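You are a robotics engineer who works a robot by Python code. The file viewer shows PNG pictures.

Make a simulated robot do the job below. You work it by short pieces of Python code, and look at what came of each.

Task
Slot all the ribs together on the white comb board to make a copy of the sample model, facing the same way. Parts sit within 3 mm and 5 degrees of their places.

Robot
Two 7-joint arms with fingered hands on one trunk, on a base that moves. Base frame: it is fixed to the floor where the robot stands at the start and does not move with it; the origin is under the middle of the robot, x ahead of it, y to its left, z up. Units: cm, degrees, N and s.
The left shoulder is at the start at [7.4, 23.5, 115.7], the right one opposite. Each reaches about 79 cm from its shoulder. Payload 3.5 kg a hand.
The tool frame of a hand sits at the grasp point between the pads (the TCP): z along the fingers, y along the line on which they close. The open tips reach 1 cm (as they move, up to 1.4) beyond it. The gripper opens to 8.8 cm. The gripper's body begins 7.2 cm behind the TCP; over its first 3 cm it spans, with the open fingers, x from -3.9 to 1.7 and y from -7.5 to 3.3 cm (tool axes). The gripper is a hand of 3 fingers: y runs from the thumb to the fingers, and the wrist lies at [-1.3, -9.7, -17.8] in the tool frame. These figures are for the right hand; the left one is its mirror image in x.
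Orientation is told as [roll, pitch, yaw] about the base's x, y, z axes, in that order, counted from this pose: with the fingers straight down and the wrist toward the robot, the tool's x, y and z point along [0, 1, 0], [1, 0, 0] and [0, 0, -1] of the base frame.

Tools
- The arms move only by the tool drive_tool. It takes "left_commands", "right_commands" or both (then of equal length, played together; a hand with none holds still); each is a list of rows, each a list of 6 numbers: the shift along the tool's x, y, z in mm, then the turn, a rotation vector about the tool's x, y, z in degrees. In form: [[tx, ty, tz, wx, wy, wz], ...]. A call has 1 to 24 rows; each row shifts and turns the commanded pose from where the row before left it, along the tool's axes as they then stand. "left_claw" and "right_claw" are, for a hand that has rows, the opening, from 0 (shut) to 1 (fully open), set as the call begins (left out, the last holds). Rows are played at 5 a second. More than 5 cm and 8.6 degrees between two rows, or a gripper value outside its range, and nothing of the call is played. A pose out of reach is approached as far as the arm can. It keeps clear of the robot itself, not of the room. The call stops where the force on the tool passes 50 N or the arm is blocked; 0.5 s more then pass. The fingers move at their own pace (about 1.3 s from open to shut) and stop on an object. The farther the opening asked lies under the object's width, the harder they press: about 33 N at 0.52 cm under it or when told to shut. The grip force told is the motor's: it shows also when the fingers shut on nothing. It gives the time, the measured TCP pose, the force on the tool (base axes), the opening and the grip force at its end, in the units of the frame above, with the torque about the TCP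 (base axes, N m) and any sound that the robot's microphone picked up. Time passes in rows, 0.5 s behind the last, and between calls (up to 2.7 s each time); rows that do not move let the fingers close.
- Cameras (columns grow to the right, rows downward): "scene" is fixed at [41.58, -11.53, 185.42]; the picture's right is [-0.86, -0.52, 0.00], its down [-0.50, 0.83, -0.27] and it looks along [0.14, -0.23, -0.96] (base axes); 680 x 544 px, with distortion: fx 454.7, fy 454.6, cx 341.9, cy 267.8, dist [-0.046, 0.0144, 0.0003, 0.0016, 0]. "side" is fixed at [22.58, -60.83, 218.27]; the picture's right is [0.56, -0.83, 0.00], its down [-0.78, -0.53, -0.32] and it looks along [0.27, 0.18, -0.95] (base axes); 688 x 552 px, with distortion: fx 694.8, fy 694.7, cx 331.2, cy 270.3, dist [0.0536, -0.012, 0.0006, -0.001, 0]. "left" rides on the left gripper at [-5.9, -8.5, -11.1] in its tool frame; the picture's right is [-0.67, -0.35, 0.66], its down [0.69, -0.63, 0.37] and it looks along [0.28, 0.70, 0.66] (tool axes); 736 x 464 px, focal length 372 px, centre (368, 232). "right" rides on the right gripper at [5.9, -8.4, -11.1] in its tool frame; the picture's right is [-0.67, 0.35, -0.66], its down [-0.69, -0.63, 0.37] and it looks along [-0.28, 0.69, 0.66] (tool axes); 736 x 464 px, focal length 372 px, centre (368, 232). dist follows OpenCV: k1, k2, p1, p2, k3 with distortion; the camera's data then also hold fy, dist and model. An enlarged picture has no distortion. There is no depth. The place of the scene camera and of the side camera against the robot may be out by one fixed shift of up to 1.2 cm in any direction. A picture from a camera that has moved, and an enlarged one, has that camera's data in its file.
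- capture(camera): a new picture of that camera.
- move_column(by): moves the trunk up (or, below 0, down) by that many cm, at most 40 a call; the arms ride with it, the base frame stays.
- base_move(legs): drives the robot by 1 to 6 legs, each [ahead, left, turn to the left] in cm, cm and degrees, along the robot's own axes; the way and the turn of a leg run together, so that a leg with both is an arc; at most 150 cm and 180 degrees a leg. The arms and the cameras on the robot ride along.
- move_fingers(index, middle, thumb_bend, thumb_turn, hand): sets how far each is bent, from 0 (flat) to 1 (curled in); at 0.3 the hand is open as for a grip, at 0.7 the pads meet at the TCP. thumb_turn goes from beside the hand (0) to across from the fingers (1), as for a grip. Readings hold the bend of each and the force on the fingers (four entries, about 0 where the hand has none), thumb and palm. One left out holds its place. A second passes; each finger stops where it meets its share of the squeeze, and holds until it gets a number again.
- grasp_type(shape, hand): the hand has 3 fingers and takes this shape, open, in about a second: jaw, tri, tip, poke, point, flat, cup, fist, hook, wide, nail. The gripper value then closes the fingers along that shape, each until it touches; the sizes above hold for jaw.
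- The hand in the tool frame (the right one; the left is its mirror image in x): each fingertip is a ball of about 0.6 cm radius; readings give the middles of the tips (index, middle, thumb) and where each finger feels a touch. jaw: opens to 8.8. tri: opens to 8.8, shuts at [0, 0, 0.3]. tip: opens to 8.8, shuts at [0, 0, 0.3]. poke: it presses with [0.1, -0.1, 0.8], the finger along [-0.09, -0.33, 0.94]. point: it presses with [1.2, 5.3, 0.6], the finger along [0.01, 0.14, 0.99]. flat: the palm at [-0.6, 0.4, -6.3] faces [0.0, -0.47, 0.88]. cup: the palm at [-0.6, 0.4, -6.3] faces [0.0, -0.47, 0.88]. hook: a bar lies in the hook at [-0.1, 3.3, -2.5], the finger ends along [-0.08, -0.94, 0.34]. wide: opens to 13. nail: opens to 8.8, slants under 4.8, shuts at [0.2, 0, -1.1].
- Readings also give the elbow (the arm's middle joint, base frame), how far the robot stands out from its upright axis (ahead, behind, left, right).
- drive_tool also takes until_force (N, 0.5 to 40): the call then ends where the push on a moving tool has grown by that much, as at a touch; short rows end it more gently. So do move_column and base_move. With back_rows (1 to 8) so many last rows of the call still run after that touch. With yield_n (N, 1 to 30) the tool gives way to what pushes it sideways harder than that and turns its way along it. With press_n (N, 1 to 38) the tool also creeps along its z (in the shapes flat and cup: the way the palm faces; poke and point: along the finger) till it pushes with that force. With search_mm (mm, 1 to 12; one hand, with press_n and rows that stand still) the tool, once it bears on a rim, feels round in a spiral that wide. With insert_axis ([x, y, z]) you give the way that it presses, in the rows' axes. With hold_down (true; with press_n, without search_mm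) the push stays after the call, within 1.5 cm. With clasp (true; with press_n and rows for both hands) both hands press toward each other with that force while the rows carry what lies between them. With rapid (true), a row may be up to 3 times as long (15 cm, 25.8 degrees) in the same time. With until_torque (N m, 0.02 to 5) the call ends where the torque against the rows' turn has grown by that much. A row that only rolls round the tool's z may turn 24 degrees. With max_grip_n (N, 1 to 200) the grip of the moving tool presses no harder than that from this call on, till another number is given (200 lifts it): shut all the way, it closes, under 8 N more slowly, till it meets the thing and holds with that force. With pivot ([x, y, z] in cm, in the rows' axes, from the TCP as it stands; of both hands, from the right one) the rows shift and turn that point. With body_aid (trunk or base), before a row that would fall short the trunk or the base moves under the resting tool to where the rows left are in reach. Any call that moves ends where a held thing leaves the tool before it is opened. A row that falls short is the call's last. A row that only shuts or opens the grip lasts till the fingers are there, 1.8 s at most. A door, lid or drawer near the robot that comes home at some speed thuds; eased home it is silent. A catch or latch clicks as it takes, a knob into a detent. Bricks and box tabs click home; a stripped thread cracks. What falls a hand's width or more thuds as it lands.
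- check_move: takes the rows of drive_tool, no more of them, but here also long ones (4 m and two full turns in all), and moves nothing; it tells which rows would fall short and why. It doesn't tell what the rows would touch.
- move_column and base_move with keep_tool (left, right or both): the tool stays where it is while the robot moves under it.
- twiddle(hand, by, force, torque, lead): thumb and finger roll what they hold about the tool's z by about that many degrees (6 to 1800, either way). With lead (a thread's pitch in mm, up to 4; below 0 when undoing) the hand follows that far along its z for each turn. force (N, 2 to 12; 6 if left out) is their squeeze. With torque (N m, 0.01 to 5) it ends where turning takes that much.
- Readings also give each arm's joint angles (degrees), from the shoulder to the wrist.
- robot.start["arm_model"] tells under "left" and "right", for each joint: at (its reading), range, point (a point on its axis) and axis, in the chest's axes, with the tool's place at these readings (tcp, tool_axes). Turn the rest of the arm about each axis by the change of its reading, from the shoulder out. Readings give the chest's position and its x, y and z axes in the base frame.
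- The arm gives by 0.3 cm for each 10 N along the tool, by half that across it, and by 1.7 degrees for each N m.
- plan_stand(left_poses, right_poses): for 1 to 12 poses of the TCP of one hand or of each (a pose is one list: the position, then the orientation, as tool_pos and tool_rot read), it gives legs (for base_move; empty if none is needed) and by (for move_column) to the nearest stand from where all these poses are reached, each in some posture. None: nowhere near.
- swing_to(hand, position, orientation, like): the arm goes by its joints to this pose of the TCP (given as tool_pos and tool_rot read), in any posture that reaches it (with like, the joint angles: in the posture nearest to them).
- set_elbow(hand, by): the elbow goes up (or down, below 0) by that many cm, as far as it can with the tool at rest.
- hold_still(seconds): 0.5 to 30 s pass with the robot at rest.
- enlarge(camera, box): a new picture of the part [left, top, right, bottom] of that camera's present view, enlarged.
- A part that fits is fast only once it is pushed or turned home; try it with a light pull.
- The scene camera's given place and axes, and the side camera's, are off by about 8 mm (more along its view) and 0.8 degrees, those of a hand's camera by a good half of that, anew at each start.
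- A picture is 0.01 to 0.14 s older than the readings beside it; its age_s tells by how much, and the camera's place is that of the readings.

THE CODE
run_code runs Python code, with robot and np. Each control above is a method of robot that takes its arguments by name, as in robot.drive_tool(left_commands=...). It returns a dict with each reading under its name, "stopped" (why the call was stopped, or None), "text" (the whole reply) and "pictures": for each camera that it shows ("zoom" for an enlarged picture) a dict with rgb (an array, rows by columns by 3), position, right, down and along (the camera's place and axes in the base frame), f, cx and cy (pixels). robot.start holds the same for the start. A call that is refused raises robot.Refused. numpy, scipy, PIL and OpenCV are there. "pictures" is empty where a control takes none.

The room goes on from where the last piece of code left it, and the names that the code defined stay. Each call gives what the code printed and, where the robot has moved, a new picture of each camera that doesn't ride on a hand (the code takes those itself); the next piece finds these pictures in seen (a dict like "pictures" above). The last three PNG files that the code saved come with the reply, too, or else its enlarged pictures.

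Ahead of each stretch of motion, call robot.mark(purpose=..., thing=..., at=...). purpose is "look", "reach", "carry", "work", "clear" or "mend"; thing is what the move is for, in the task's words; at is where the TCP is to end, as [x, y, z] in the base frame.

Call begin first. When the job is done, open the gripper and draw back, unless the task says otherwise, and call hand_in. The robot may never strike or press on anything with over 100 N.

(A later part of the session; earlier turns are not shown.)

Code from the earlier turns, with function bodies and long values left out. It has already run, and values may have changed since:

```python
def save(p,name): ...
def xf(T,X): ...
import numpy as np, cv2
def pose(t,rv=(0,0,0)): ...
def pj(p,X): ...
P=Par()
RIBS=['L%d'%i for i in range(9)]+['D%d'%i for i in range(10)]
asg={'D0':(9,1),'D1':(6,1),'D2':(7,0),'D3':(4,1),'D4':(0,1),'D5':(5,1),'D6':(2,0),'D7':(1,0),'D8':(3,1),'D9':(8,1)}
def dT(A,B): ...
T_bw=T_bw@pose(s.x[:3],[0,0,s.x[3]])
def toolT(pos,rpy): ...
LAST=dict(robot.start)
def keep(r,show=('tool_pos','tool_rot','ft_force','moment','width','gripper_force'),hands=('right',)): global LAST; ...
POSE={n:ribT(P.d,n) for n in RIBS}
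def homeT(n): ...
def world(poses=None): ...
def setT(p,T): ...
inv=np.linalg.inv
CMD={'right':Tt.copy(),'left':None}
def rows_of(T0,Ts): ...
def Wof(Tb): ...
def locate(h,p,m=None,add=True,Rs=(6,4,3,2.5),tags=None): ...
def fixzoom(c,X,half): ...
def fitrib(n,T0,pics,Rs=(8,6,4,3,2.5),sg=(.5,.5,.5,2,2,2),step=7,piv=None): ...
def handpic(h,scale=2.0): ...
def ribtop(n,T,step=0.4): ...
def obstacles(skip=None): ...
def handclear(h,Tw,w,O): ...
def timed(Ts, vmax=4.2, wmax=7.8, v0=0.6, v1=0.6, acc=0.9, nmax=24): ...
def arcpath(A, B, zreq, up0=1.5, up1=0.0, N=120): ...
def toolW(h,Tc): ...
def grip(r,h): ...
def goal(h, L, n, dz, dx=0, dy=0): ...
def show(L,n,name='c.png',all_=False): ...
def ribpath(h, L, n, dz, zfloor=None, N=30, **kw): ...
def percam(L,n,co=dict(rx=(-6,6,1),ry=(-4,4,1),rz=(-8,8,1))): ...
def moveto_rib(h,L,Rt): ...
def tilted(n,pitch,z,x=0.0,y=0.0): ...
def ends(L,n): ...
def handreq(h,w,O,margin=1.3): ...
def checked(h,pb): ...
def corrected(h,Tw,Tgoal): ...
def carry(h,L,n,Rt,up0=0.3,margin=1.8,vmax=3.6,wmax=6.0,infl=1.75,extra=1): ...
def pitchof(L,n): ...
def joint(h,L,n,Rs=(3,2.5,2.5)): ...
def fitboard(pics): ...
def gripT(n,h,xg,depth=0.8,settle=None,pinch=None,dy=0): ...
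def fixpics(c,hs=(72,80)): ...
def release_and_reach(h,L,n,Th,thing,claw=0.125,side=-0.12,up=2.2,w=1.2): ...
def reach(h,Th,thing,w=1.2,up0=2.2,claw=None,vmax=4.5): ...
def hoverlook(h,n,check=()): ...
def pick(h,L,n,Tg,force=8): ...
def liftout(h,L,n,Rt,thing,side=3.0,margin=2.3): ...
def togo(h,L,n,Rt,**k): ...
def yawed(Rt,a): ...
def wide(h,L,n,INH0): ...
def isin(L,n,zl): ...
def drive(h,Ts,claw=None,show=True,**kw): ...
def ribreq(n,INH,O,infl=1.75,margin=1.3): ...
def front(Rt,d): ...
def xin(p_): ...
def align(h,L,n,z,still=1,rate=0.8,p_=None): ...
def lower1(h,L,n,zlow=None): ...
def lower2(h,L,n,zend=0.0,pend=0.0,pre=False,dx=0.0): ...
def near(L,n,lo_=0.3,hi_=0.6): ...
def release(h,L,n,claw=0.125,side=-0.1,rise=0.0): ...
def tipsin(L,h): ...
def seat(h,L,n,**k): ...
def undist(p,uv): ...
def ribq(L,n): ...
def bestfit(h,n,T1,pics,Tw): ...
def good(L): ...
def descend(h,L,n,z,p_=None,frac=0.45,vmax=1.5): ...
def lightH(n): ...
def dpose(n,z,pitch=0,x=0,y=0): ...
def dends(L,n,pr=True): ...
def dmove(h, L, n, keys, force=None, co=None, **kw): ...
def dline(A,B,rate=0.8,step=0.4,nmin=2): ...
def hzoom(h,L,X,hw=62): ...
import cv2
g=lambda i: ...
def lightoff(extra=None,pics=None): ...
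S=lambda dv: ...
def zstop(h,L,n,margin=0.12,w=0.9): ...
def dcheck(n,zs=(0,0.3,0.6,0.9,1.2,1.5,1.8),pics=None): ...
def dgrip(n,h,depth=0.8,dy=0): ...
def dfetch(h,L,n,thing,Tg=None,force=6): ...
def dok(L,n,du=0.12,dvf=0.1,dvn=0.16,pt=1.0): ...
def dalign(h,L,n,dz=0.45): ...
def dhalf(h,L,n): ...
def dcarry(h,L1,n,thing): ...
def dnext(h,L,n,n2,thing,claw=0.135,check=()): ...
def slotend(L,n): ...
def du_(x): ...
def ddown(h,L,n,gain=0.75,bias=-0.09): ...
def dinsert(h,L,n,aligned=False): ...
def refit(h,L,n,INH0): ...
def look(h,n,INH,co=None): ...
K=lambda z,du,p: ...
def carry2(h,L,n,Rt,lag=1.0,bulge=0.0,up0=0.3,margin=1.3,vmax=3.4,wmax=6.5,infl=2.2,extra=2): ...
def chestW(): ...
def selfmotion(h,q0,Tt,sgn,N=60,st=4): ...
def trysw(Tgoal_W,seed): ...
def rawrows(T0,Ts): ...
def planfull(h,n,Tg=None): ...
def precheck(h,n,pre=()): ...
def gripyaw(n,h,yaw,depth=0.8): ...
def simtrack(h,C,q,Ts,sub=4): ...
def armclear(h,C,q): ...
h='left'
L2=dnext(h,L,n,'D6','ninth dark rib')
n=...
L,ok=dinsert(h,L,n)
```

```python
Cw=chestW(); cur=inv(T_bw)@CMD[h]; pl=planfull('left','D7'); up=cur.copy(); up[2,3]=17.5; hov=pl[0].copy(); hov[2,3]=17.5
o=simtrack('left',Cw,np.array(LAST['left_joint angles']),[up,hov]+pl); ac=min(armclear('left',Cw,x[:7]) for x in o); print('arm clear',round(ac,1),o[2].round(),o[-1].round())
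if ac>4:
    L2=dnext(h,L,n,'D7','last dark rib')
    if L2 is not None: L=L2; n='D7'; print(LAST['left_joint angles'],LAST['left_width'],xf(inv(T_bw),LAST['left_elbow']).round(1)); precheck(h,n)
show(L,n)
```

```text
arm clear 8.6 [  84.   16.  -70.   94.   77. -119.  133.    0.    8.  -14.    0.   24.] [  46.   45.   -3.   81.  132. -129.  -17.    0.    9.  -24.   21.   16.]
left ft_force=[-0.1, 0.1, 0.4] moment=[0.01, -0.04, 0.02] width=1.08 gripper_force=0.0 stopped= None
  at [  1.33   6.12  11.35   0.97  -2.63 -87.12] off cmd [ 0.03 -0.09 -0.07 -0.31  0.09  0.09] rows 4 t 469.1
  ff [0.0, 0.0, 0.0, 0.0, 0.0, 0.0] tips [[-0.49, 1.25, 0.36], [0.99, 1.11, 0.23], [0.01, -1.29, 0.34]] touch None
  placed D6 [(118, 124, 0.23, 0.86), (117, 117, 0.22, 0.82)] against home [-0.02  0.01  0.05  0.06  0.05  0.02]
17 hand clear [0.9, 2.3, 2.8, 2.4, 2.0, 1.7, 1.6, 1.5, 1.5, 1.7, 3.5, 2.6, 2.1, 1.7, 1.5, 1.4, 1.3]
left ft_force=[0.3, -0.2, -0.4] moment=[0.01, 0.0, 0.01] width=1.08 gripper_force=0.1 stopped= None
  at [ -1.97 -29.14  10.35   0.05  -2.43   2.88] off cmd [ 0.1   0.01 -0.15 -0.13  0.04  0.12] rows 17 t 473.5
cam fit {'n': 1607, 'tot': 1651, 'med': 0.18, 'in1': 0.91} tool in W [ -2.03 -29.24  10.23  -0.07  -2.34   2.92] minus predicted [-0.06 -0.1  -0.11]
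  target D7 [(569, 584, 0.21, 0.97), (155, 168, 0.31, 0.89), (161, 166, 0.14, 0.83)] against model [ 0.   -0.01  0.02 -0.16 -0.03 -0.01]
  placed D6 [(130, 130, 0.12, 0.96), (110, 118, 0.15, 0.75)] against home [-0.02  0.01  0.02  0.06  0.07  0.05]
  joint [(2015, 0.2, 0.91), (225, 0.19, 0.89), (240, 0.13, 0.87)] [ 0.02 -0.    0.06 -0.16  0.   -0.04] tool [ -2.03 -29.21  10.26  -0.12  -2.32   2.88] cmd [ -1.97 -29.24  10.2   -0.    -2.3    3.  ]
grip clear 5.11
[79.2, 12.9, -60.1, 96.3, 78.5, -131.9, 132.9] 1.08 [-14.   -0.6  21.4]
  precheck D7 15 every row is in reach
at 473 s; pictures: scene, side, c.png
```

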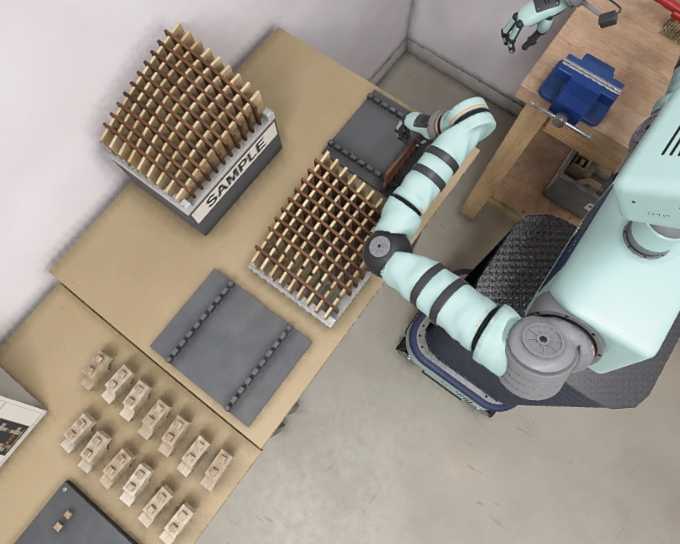

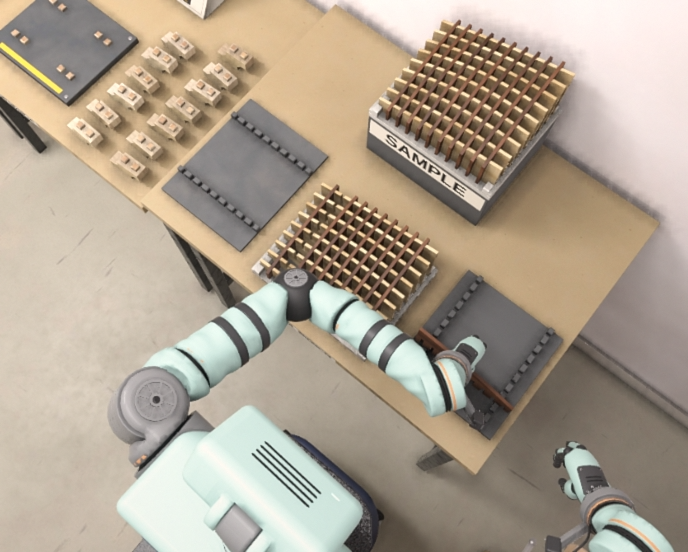

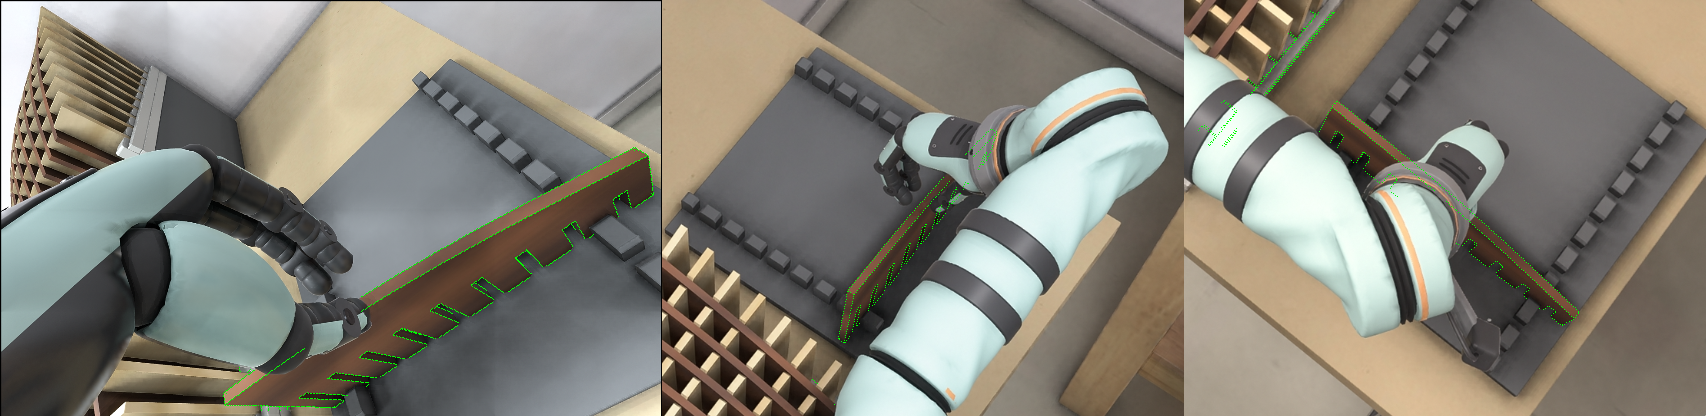

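```python
o=simtrack('left',chestW(),np.array(LAST['left_joint angles']),planfull('left','D7')); ac=min(armclear('left',chestW(),x[:7]) for x in o); print('arm clear',round(ac,1),o[0].round(),o[-1].round())
if ac>4:
    L,ok=dfetch(h,L,n,'last dark rib',Tg=dgrip(n,h,0.68),force=7.5); print(ok,LAST['left_joint angles'],xf(inv(T_bw),LAST['left_elbow']).round(1))
if L.get('pics'): show(L,n)
```

```text
arm clear 7.6 [  77.   13.  -62.   95.   73. -127.  130.    0.    8.  -15.   -0.   20.] [  46.   37.    7.   81.  134. -145.   -7.    0.    9.  -23.   18.   14.]
left ft_force=[-1.1, 0.0, -0.6] moment=[-0.01, 0.0, 0.0] width=1.08 gripper_force=0.1 stopped= None
  at [ -1.94 -29.11   7.78   0.05  -2.42   2.8 ] off cmd [ 0.14 -0.   -0.07 -0.14 -0.08  0.31] rows 4 t 474.8
left ft_force=[-0.5, 0.0, -0.5] moment=[0.01, -0.05, 0.0] width=0.22 gripper_force=7.8 stopped= None
  at [ -1.93 -29.13   7.78   0.01  -2.4    2.81] off cmd [ 0.12  0.   -0.07 -0.12 -0.12  0.31] rows 2 t 475.9
  ff [4.3, 3.0, 0.1, 0.0, 7.3, 0.0] tips [[-0.47, 0.55, 0.32], [0.81, 0.71, 0.31], [-0.03, -0.79, 0.17]] touch [[-0.51, 0.2, 0.28], [0.92, 0.31, 0.33], [-0.01, -0.38, 0.27]]
7 rib clear [0.0, 0.1, 1.5, 3.5, 4.7, 4.4, 4.2]
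left ft_force=[0.4, 0.3, 0.0] moment=[0.02, -0.02, -0.01] width=0.07 gripper_force=7.0 stopped= None
  at [ -1.59 -27.66  15.83   0.17  -2.16  -0.44] off cmd [ 0.05  0.2  -0.07  0.12  0.05 -0.16] rows 7 t 477.7
  ff [5.2, 3.1, 0.0, 0.0, 8.3, 0.1] tips [[-0.45, 0.52, 0.32], [0.91, 0.54, 0.38], [-0.08, -0.96, 0.2]] touch [[-0.53, 0.13, 0.3], [0.91, 0.13, 0.48], [-0.03, -0.39, 0.32]]
  look q [0.98, 0.83, 0.86] tool [ -1.85 -27.63  15.83  -0.1   -2.11  -0.47] moved in hand [-0.09  0.17  0.09  0.61  0.8   3.62] 
  rib against home [ -2.13 -37.49   7.8   -0.17   1.25  90.09]
  tips in rib [[0.9, -0.73, 6.95], [2.26, -0.76, 6.91], [1.28, 0.75, 7.01]]
21 rib clear [4.1, 3.8, 3.2, 2.7, 2.8, 2.8, 2.8, 2.7, 2.8, 2.7, 2.8, 2.7, 2.8, 2.8, 2.8, 2.9, 2.9, 2.5, 1.8, 1.1, 0.9] hand clear 7.2
left ft_force=[-0.1, -0.7, -1.0] moment=[-0.02, -0.01, 0.03] width=0.02 gripper_force=7.0 stopped= None
  at [  1.42   8.18  17.85   1.03  -2.73 -90.45] off cmd [ 0.15 -0.02 -0.22  0.23  0.02 -0.27] rows 23 t 482.9
  ff [4.3, 3.1, 0.0, 0.0, 7.4, 0.1] tips [[-0.39, 0.62, 0.39], [0.92, 0.49, 0.45], [-0.01, -0.75, 0.2]] touch [[-0.49, 0.19, 0.26], [0.87, 0.03, 0.35], [0.0, -0.37, 0.25]]
  look q [0.98, 0.79, 0.87] tool [  1.35   8.11  17.7    0.93  -2.77 -90.45] moved in hand [-0.03 -0.01 -0.03  1.29 -0.78  1.79] 
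  rib against home [ 0.08  0.01  9.6   1.3  -0.9   1.95]
  ends against home (along, across, up): [[0.09, -0.36, 9.42], [0.07, 0.38, 9.78]]
  far (du,dv,dz) [0.07 0.33 9.75] near [ 0.08 -0.31  9.44] roll,pitch,yaw [ 1.3  -0.9   1.95]
  tips in rib [[0.96, -0.81, 6.94], [2.28, -0.74, 6.87], [1.4, 0.55, 7.03]]
True [54.7, 51.0, -5.4, 81.7, 146.7, -136.7, -6.5] [-22.1  22.7  20.6]
at 483 s; pictures: scene, side, c.png
```

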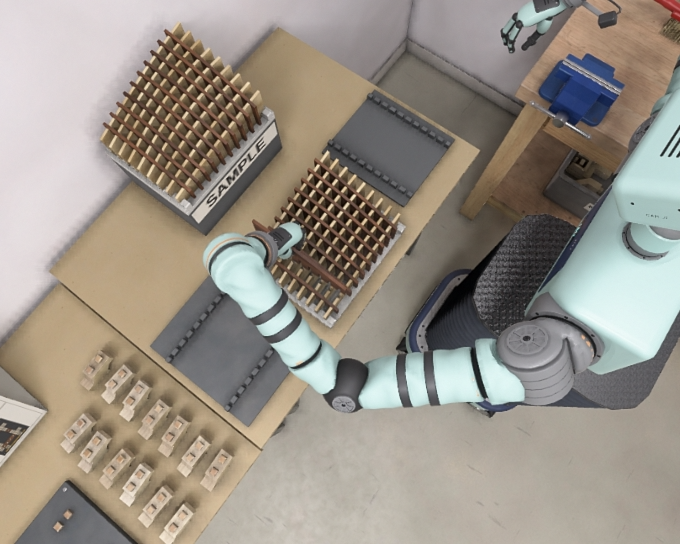

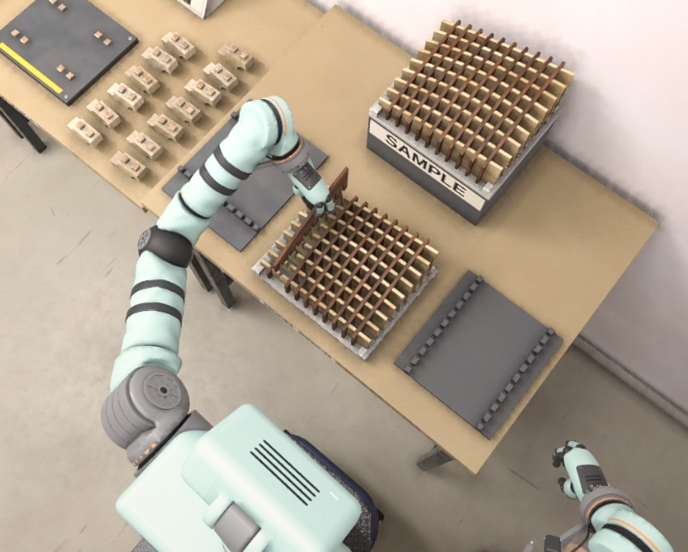

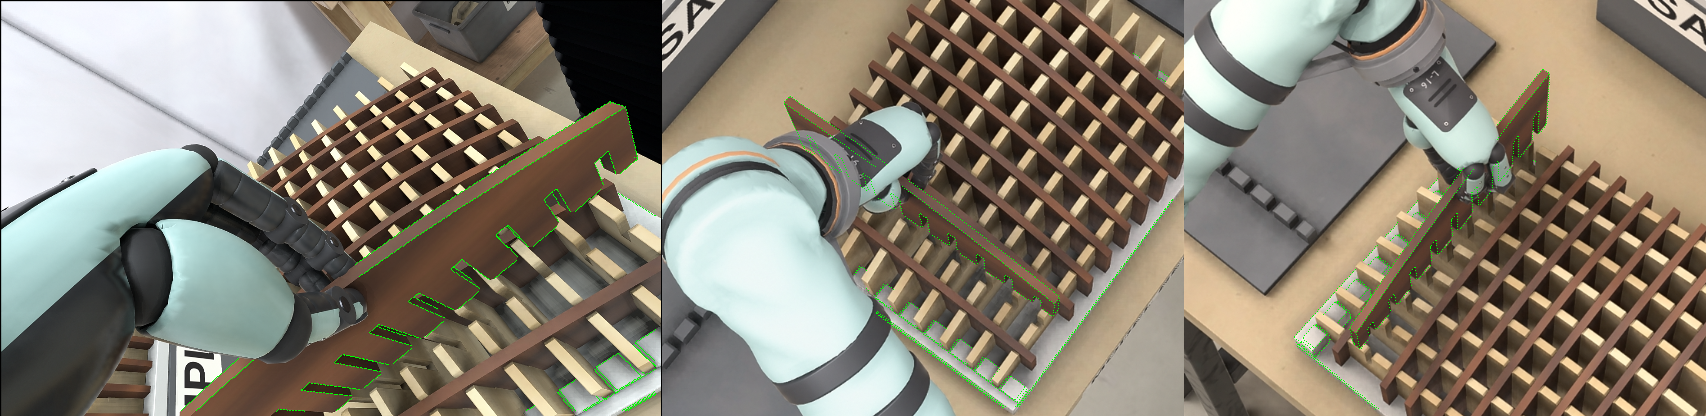

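```python
print(lightH(n).round(1))
L,ok=dinsert(h,L,n); print(ok); tipsin(L,h); show(L,n); print(xf(inv(T_bw),LAST['left_elbow']).round(1))
```

```text
[4.3 5.2 5.9 6.8 7.3 7.8 8.1 8.4 8.6]
left ft_force=[0.1, 0.3, -0.9] moment=[-0.04, -0.03, 0.03] width=0.02 gripper_force=7.9 stopped= None
  at [  1.41   8.27  17.22   0.28  -4.47 -92.67] off cmd [ 0.11  0.   -0.22 -0.19  0.11  0.05] rows 5 t 484.0
  ff [4.3, 3.0, 0.0, 0.0, 7.3, 0.0] tips [[-0.39, 0.62, 0.39], [0.92, 0.49, 0.45], [-0.01, -0.75, 0.2]] touch [[-0.49, 0.18, 0.29], [0.88, 0.11, 0.34], [-0.01, -0.39, 0.38]]
  look q [0.98, 0.79, 0.78] tool [  1.38   8.15  17.11   0.22  -4.36 -92.64] moved in hand [-0.01 -0.   -0.    0.1   0.01  0.05] 
  rib against home [ 0.02 -0.09  9.03 -0.18 -0.14 -0.23]
  far (du,dv,dz) [ 0.02 -0.12  9.05] near [ 0.02 -0.05  9.  ] roll,pitch,yaw [-0.18 -0.14 -0.23]
left ft_force=[0.3, 0.5, -0.6] moment=[-0.03, 0.0, -0.02] width=0.02 gripper_force=7.6 stopped= None
  at [  1.39   8.33  12.86  -0.1   -4.12 -92.61] off cmd [ 0.09 -0.   -0.16 -0.01 -0.13  0.23] rows 11 t 486.7
  ff [4.2, 3.1, 0.0, 0.1, 7.3, 0.0] tips [[-0.39, 0.62, 0.39], [0.92, 0.49, 0.45], [-0.01, -0.75, 0.2]] touch [[-0.41, 0.25, 0.35], [0.93, 0.07, 0.33], [-0.02, -0.42, 0.3]]
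  look q [0.94, 0.83, 0.86] tool [  1.39   8.2   12.79  -0.13  -4.02 -92.65] moved in hand [ 0.01 -0.   -0.    0.01 -0.12  0.09] 
  rib against home [ 0.    0.01  4.71  0.19  0.07 -0.17]
  far (du,dv,dz) [ 0.   -0.02  4.7 ] near [0.   0.04 4.72] roll,pitch,yaw [ 0.19  0.07 -0.17]
stop at 2.2 slot ends [[0.01, -0.02, 4.7], [0.01, 0.03, 4.72]]
left ft_force=[-0.3, -0.7, 0.0] moment=[0.01, 0.01, 0.02] width=0.02 gripper_force=7.9 stopped= None
  at [  1.34   8.27  10.48  -0.06  -4.13 -92.11] off cmd [ 0.06  0.08 -0.28  0.13 -0.14 -0.1 ] rows 9 t 488.9
  ff [4.2, 3.1, 0.0, 0.0, 7.3, 0.0] tips [[-0.39, 0.62, 0.39], [0.92, 0.49, 0.45], [-0.01, -0.75, 0.2]] touch [[-0.46, 0.18, 0.28], [0.9, 0.2, 0.26], [-0.08, -0.41, 0.34]]
  look q [0.89, 0.83, 0.94] tool [  1.36   8.18  10.31  -0.17  -3.99 -92.19] moved in hand [ 0.01 -0.   -0.01  0.4  -0.55 -0.11] 
  rib against home [ 0.04  0.03  2.21  0.63 -0.43  0.18]
  far (du,dv,dz) [0.04 0.06 2.28] near [0.04 0.   2.14] roll,pitch,yaw [ 0.63 -0.43  0.18]
True
  tips in rib [[0.95, -0.81, 6.96], [2.26, -0.74, 6.88], [1.39, 0.56, 7.04]]
[-23.6  20.7  15.8]
at 489 s; pictures: scene, side, c.png
```

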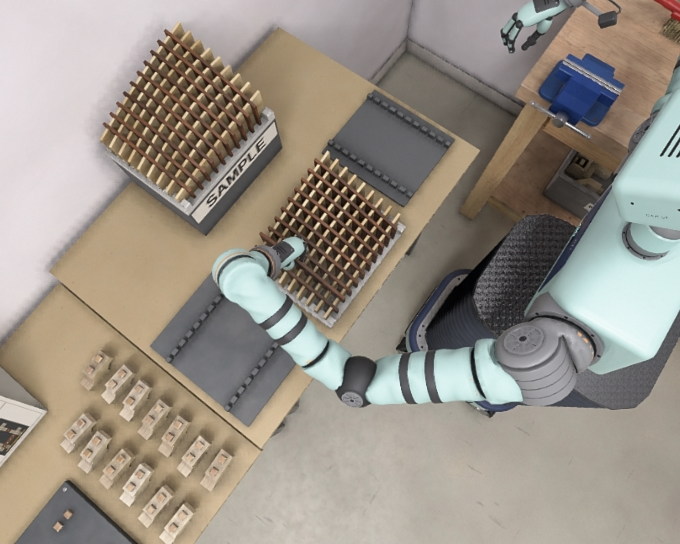

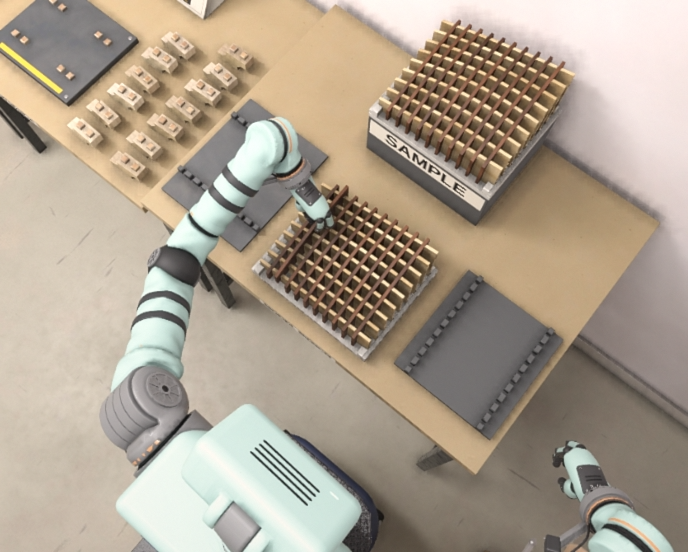

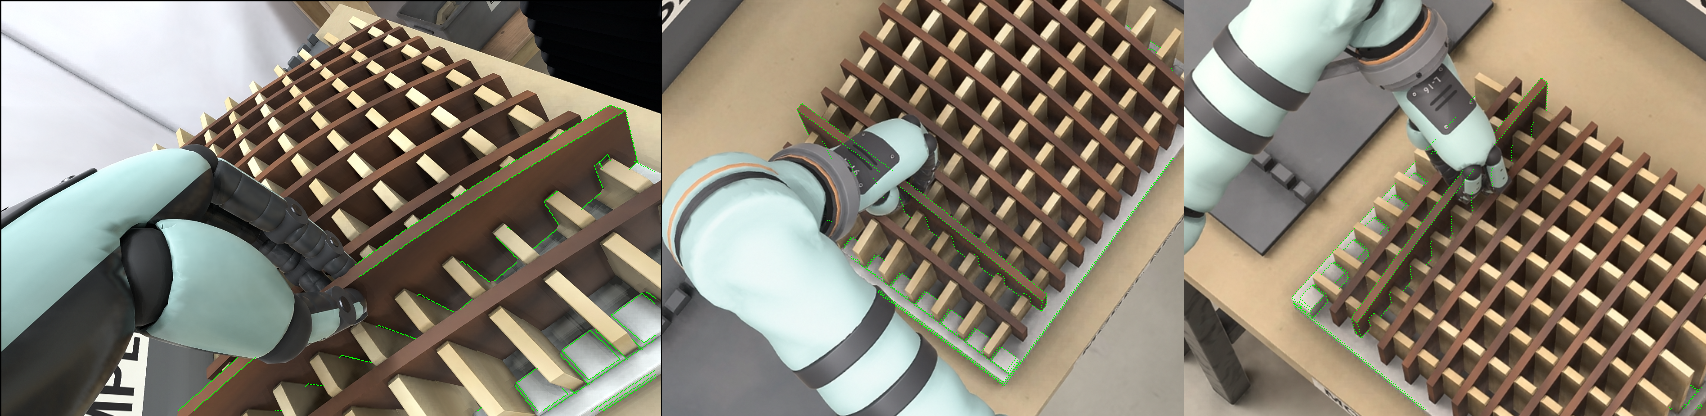

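```python
release(h,L,n,claw=0.135,side=0.0,rise=0.3)
p=handpic(h); Tc=locate(h,p,m=world(),tags=lambda t:t!=n); q=setT(p,Tc)
d=dcheck(n,zs=(0,0.3,0.6,0.9,1.2,1.5,1.8,2.1),pics=[q])
Lr=dict(Tw=toolW(h,Tc),Tr=POSE[n],pics=[q]+fixpics(xf(POSE[n],[0,0,5]))); show(Lr,n)
```

```text
left ft_force=[-0.5, 0.2, -0.2] moment=[-0.02, -0.02, 0.0] width=1.06 gripper_force=0.0 stopped= None
  at [  1.33   8.32  10.62  -0.14  -4.01 -92.13] off cmd [ 0.04  0.02 -0.12  0.26 -0.22 -0.08] rows 4 t 490.7
  ff [0.0, 0.0, 0.0, 0.0, 0.0, 0.0] tips [[-0.48, 1.22, 0.36], [0.89, 1.12, 0.41], [-0.05, -1.19, 0.24]] touch None
cam fit {'n': 2190, 'tot': 2208, 'med': 0.41, 'in1': 0.82} tool in W [  1.32   8.17  10.46  -0.17  -4.03 -92.16] minus predicted [-0.01 -0.16 -0.15]
  placed D7 [(299, 311, 0.18, 0.92), (110, 120, 0.18, 0.89), (120, 121, 0.4, 0.82)] against home [ 0.03 -0.04 -0.   -0.12 -0.04 -0.07]
at 491 s; pictures: scene, side, c.png
```

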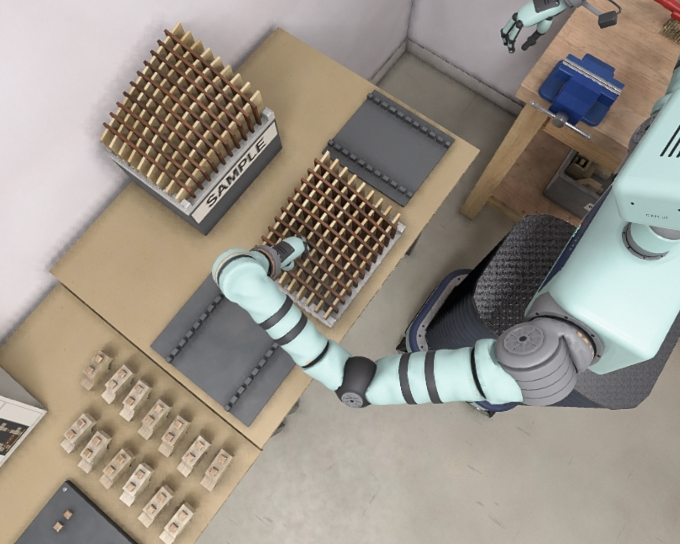

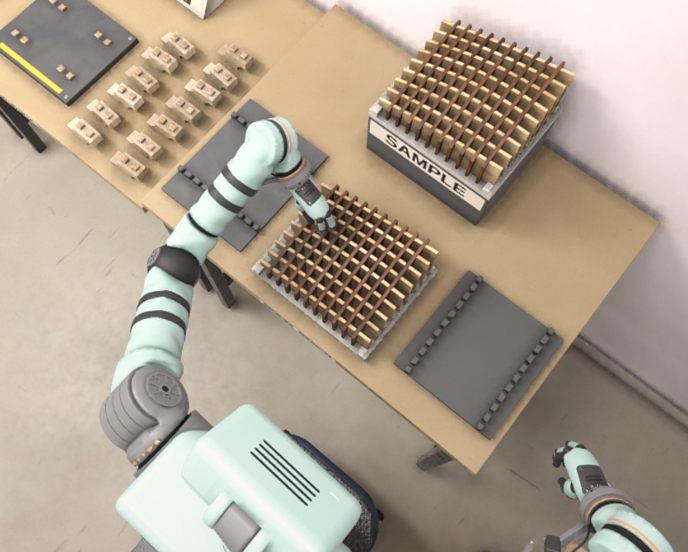

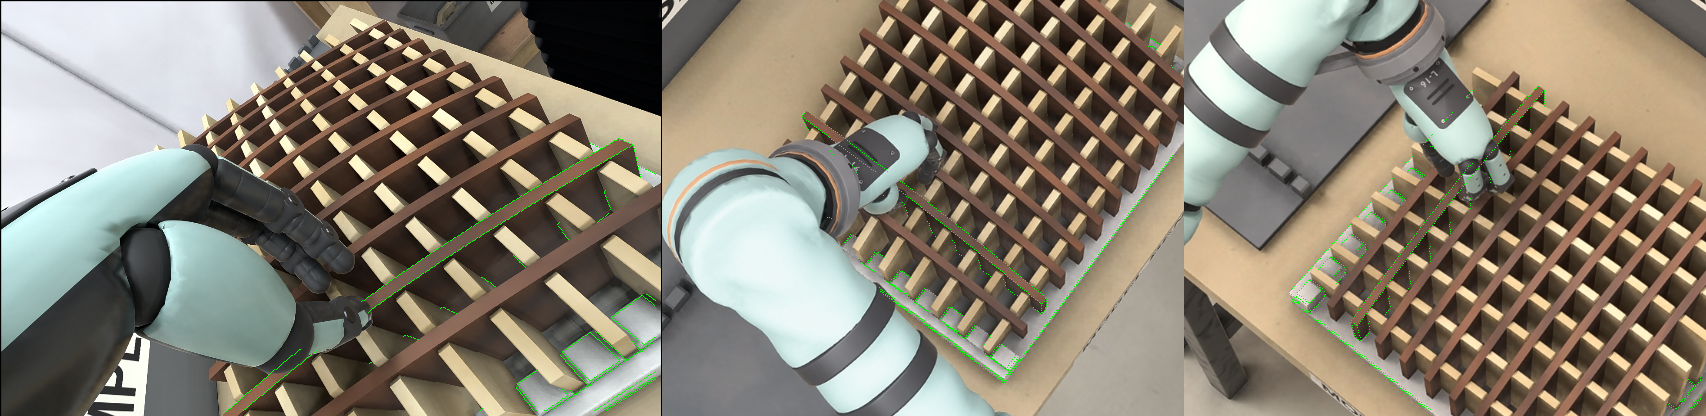

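```python
O=obstacles(); A=inv(T_bw)@CMD[h]; Th=toolT([-12,25,22],[0,0,-65])
path=timed(arcpath(A,Th,handreq(h,1.1,O,2.0),up0=6.0),vmax=4.0,v0=0.8,v1=0.8,acc=1.0)
k=next(i for i,T in enumerate(path) if handclear(h,T,8.8,O)>2.5)+1
print(len(path),k,[round(float(handclear(h,T,1.1,O)),1) for T in path]); pb=[T_bw@T for T in path]
o=simtrack(h,chestW(),np.array(LAST['left_joint angles']),path); print(o[-1].round(),round(min(armclear(h,chestW(),x[:7]) for x in o),1))
robot.mark(purpose='clear',thing='finished model',at=list(pb[-1][:3,3].round(1)))
if checked(h,pb):
    drive(h,pb[:k]); rows=rows_of(CMD[h],pb[k:])
    r=robot.drive_tool(left_commands=rows,right_commands=[[0.0]*6]*len(rows),left_claw=1.0,right_claw=1.0); keep(r,hands=('left','right')); CMD[h]=pb[-1]
worst=np.zeros(2)
for k_ in sorted(RIBS,key=lambda k:(k[0],asg[k][0])):
    Tk,inf,sd=fitrib(k_,POSE[k_],fixpics(np.array([0,0,6.]),hs=(76,88)),Rs=(4,3,2.5)); d=dT(homeT(k_),Tk); POSE[k_]=Tk
    worst=np.maximum(worst,[np.linalg.norm(d[:3]),np.linalg.norm(d[3:])]); print(k_,asg[k_],[(i[0],i[3]) for i in inf],d.round(2))
print('worst cm, deg',worst.round(2))
ims=[]
for c_,hs in (('scene',76),('side',92)):
    ims.append(np.hstack([cv2.resize(fixzoom(c_,np.array(X),hs)['rgb'],(680,544)) for X in ([0,0,6.],[P.d['sam'][0],P.d['sam'][1],P.d['sam'][2]+6])]))
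save(np.vstack(ims),'c.png')
```

```text
11 3 [1.0, 2.5, 5.0, 7.6, 9.8, 12.1, 14.4, 16.5, 18.1, 19.2, 19.5]
[  17.   74.   28.   95.  157. -132.    0.    0.    8.  -39.   32.   23.] 11.3
left ft_force=[0.9, 0.1, 0.9] moment=[0.0, -0.02, 0.0] width=1.07 gripper_force=0.0 stopped= None
  at [  1.14   8.38  15.65   0.19  -4.34 -92.13] off cmd [ 0.02  0.19 -0.32 -0.13  0.1   0.25] rows 3 t 491.9
left tool_pos=[51.28, -11.14, 106.62] tool_rot=[0.0, -0.3, -70.5] ft_force=[0.0, 0.1, -0.3] moment=[-0.01, 0.0, 0.01] width=8.16 gripper_force=0.0 stopped= None
right tool_pos=[45.12, -85.28, 111.67] tool_rot=[0.2, 0.2, 34.5] ft_force=[0.2, 0.1, 0.0] moment=[-0.02, -0.01, -0.04] width=8.78 gripper_force=0.0 stopped= None
D4 (0, 1) [(123, 0.98), (118, 0.8)] [ 0.02 -0.06  0.04 -0.67 -0.15  0.1 ]
D7 (1, 0) [(126, 0.96), (119, 0.86)] [-0.01 -0.01  0.01  0.02  0.13 -0.07]
D6 (2, 0) [(130, 0.97), (115, 0.83)] [-0.02  0.01  0.04  0.06  0.16  0.03]
D8 (3, 1) [(129, 0.96), (116, 0.88)] [ 0.01  0.01 -0.01 -0.05 -0.15  0.01]
D3 (4, 1) [(128, 0.98), (118, 0.86)] [ 0.02 -0.    0.03 -0.07 -0.12  0.04]
D5 (5, 1) [(130, 0.96), (119, 0.9)] [ 0.01  0.01  0.01 -0.07 -0.09  0.02]
D1 (6, 1) [(127, 0.95), (120, 0.92)] [ 0.   -0.02  0.   -0.18  0.    0.08]
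D2 (7, 0) [(125, 0.98), (121, 0.89)] [0.01 0.01 0.01 0.12 0.01 0.07]
D9 (8, 1) [(121, 0.96), (122, 0.9)] [ 0.01 -0.02 -0.06 -0.19 -0.14  0.05]
D0 (9, 1) [(104, 0.93), (118, 0.91)] [ 0.01 -0.03  0.03 -0.16 -0.05  0.13]
L1 (0, 1) [(102, 0.98), (111, 0.97)] [-0.03  0.03 -0.05 -0.09 -0.01 -0.05]
L8 (1, 1) [(114, 0.97), (118, 0.94)] [-0.02  0.01 -0.04 -0.15  0.04  0.01]
L6 (2, 0) [(118, 0.97), (109, 0.97)] [ 0.04 -0.01  0.02  0.16 -0.18 -0.01]
L7 (3, 1) [(124, 0.95), (113, 0.97)] [-0.03  0.02  0.01 -0.08  0.03 -0.01]
L4 (4, 0) [(127, 0.97), (116, 0.97)] [ 0.04 -0.02  0.04  0.07 -0.11 -0.01]
L2 (5, 1) [(131, 0.98), (124, 0.98)] [-0.02  0.01  0.06 -0.09  0.01  0.04]
L3 (6, 1) [(131, 0.97), (131, 0.97)] [-0.03  0.    0.01 -0.23  0.07 -0.02]
L5 (7, 1) [(118, 0.97), (135, 0.96)] [-0.02  0.01  0.05 -0.09  0.03  0.02]
L0 (8, 1) [(115, 0.97), (131, 0.92)] [-0.02 -0.01 -0.01 -0.29  0.03 -0.05]
worst cm, deg [0.07 0.69]
at 534 s; pictures: scene, side, c.png
```

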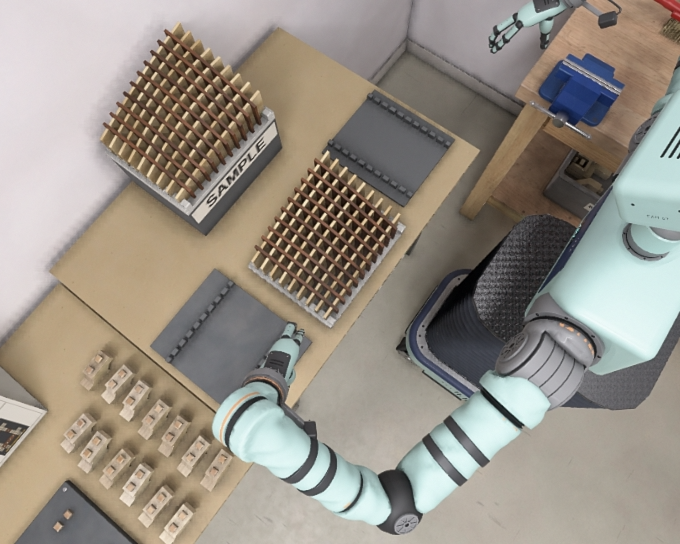

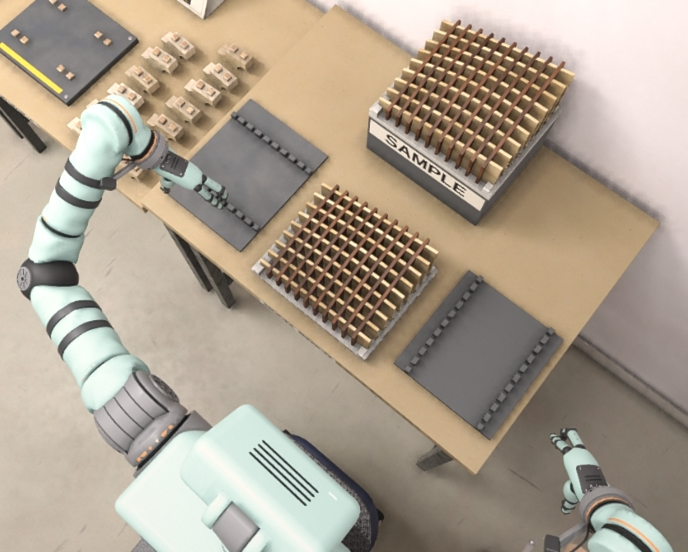

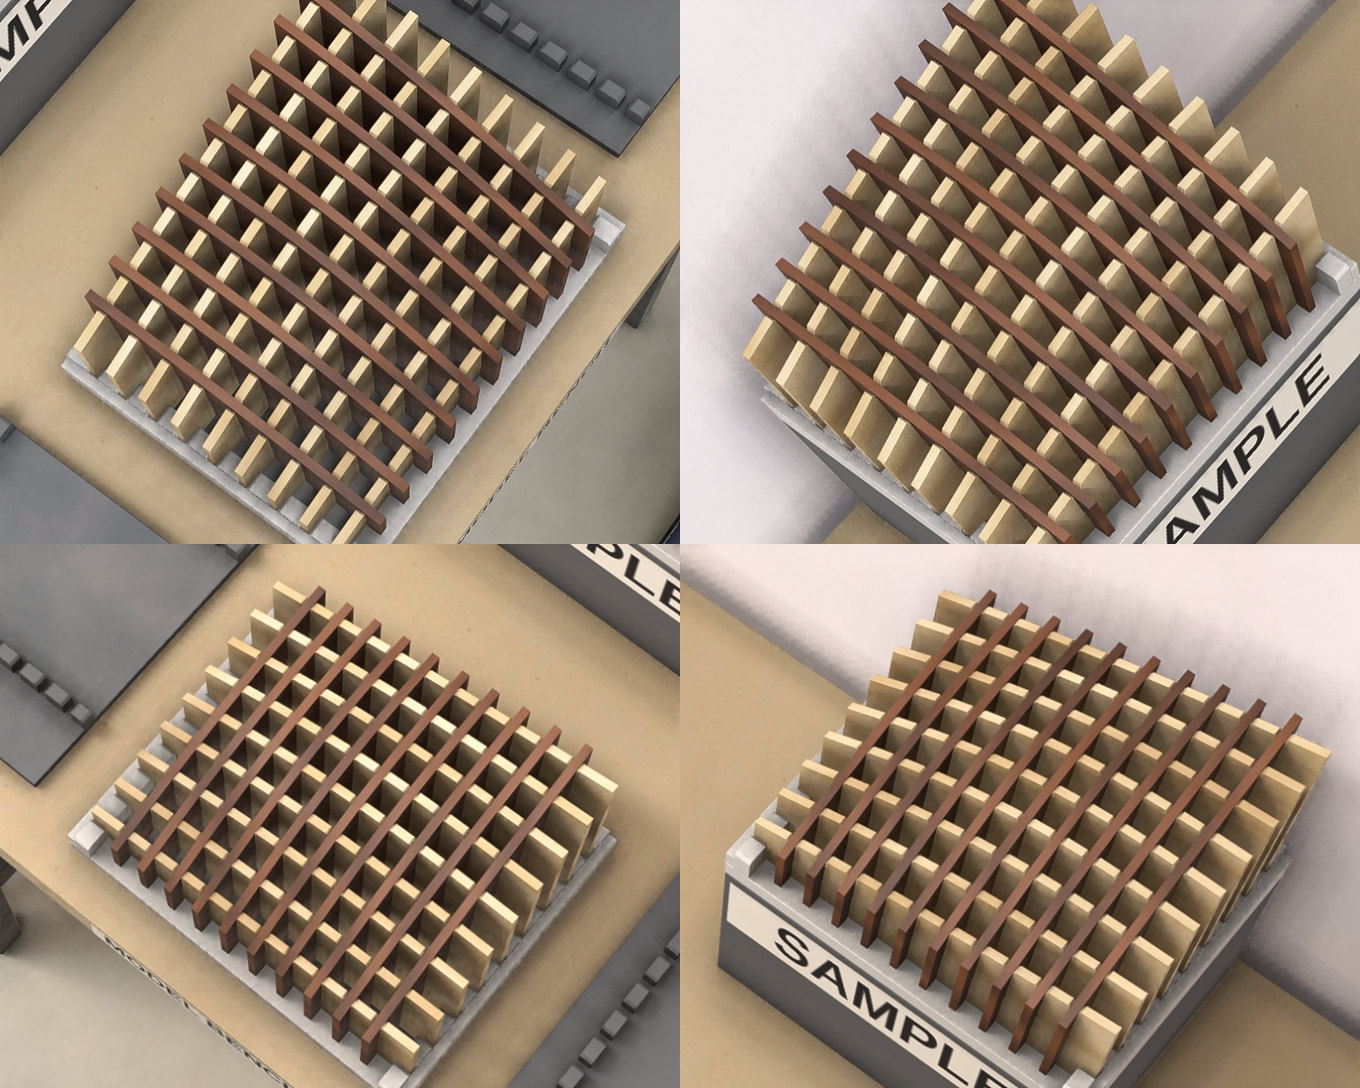

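```python
s=P.d['sam']; print(np.round(s,2))
Ts_=pose([s[0],s[1],s[2]],[0,0,s[3] if len(s)>3 else 0]); Ts_[2,3]=s[2]
saved=dict(POSE); pics=fixpics(np.array([s[0],s[1],s[2]+6]),hs=(95,100))
best=None
for dz in (0,-0.8):
    m=world({k:pose([0,0,dz])@Ts_@saved[k] for k in RIBS}); sc=[]
    for q in pics:
        keepS=lambda t:t in RIBS
        X=np.vstack([ribtop(k,pose([0,0,dz])@Ts_@saved[k],0.15)+(np.array([0.305,0,0]) if k[0]=='L' else np.array([0,0.305,0]))*sg_ for k in RIBS if k[0]=='D' for sg_ in (-1,1)])
        u=np.round(pj(q,X)).astype(int); im=q['rgb'].copy(); ok=(u[:,0]>=0)&(u[:,1]>=0)&(u[:,0]<im.shape[1])&(u[:,1]<im.shape[0])
        G=cv2.GaussianBlur(cv2.cvtColor(q['rgb'],cv2.COLOR_RGB2GRAY).astype(float),(0,0),0.8); gm=np.hypot(*np.gradient(G)); sc.append((gm[u[ok,1],u[ok,0]].mean(),u[ok],im))
    print(dz,[round(x[0],1) for x in sc])
    if best is None or sum(x[0] for x in sc)>best[0]: best=(sum(x[0] for x in sc),sc)
ims=[]
for _,u,im in best[1]: im[u[:,1],u[:,0]]=(0,255,0); ims.append(im[:540,:680])
now=robot.capture(camera='scene')['pictures']['scene']['rgb']
save(np.vstack([np.hstack(ims),np.hstack([robot.start['pictures']['scene']['rgb'],now])]),'c.png')
```

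```text
[37.01 -0.   13.78  0.02]
0 [np.float64(4.4), np.float64(6.9)]
Traceback (most recent call last):
  File "code181", line 6, in <module>
    m=world({k:pose([0,0,dz])@Ts_@saved[k] for k in RIBS}); sc=[]
  File "code25", line 25, in world
    m=Mesh(); add_static(m); m.rng={}
              ~~~~~~~~~~^^^
  File "code25", line 11, in add_static
    d=P.d; add_board(m,BOARD,G,'B'); add_racks(m,d)
           ~~~~~~~~~^^^^^^^^^^^^^^^
  File "code10", line 118, in add_board
    a,b=G['bu'],G['bv']
        ~^^^^^^
IndexError: only integers, slices (`:`), ellipsis (`...`), numpy.newaxis (`None`) and integer or boolean arrays are valid indices
at 536 s; pictures: 2612_zoom.png, 2613_zoom.png
```

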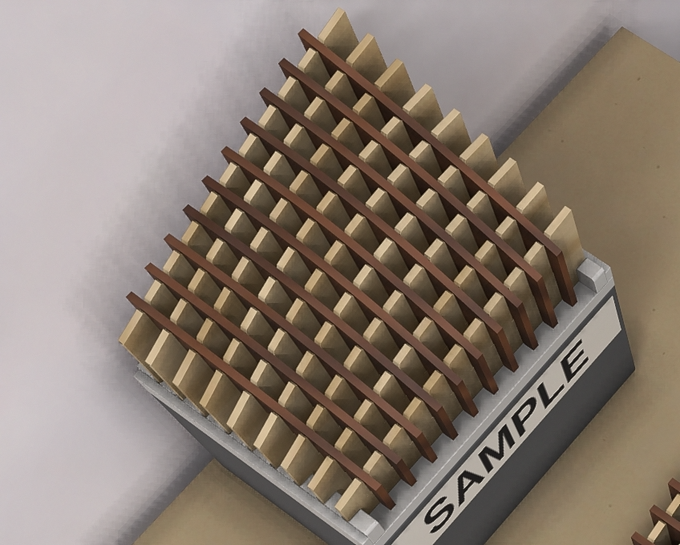

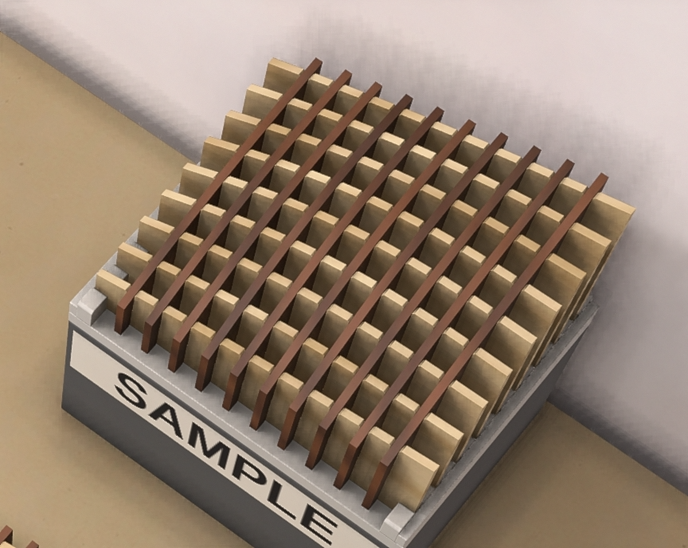

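```python
S0=pose([s[0],s[1],s[2]-0.8],[0,0,s[3]]); ims=[]
for q in pics:
    im=q['rgb'].copy()
    for k in RIBS:
        X=ribtop(k,S0@saved[k],0.12); off=np.array([0.305,0,0]) if k[0]=='L' else np.array([0,0.305,0])
        for sg_ in (-1,1):
            u=np.round(pj(q,X+off*sg_)).astype(int); ok=(u[:,0]>=0)&(u[:,1]>=0)&(u[:,0]<im.shape[1])&(u[:,1]<im.shape[0]); im[u[ok,1],u[ok,0]]=(0,255,0) if k[0]=='D' else (0,60,255)
    ims.append(im[:540,:680])
now=robot.capture(camera='scene')['pictures']['scene']['rgb']
save(np.vstack([np.hstack(ims),np.hstack([robot.start['pictures']['scene']['rgb'],now])]),'c.png')
```

```text
at 538 s; pictures: c.png
```

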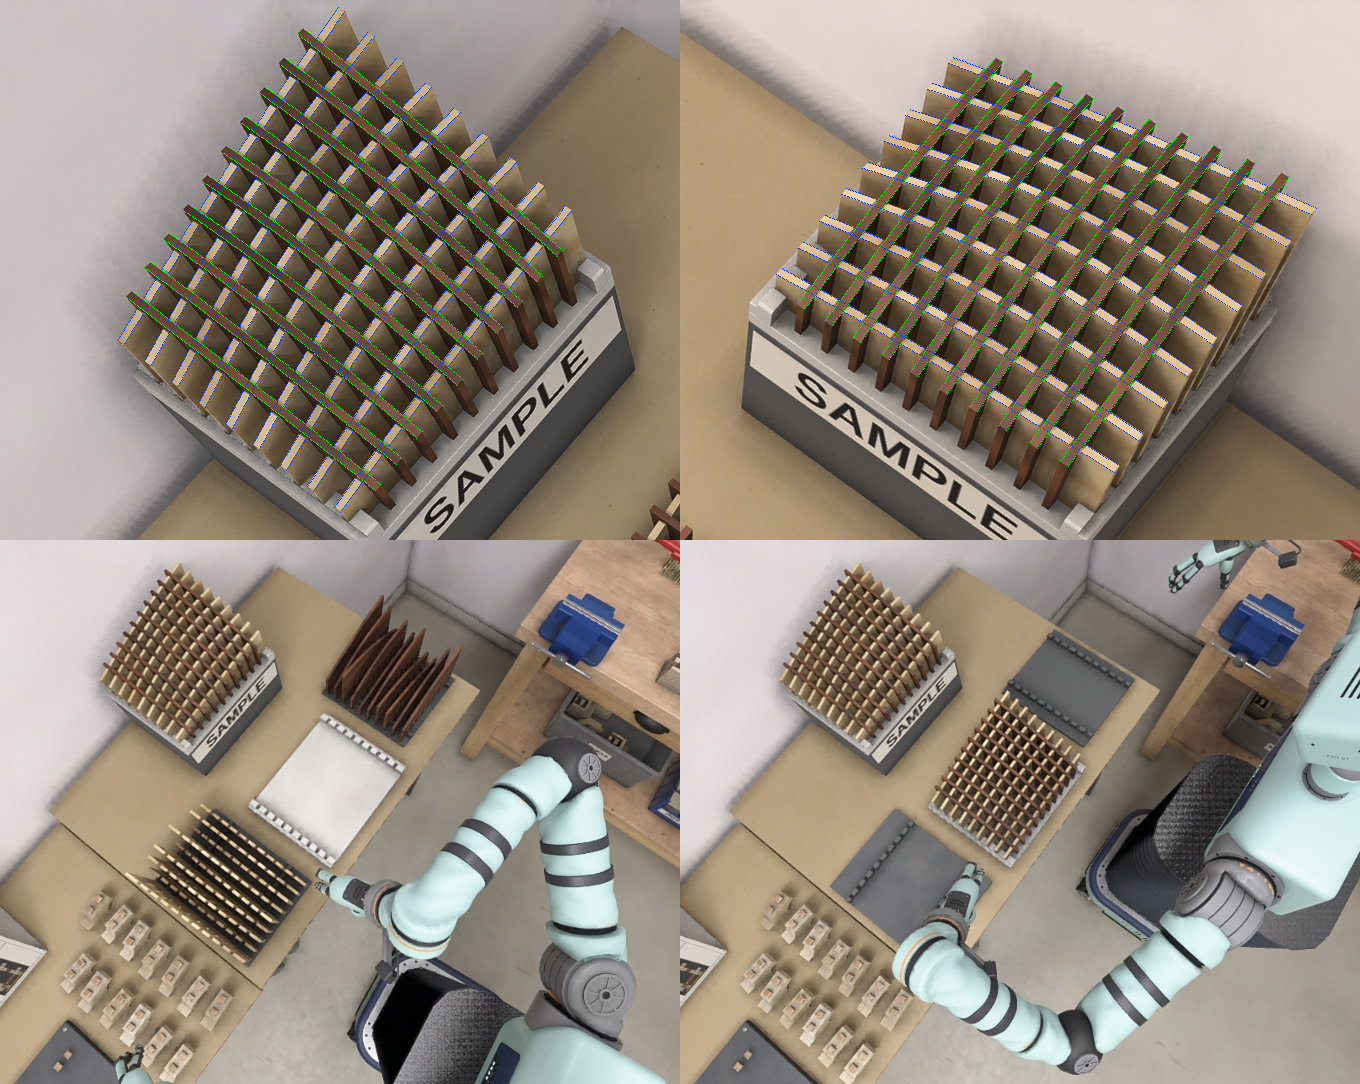

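Request:
hand_in()

```text
Handed in.
```

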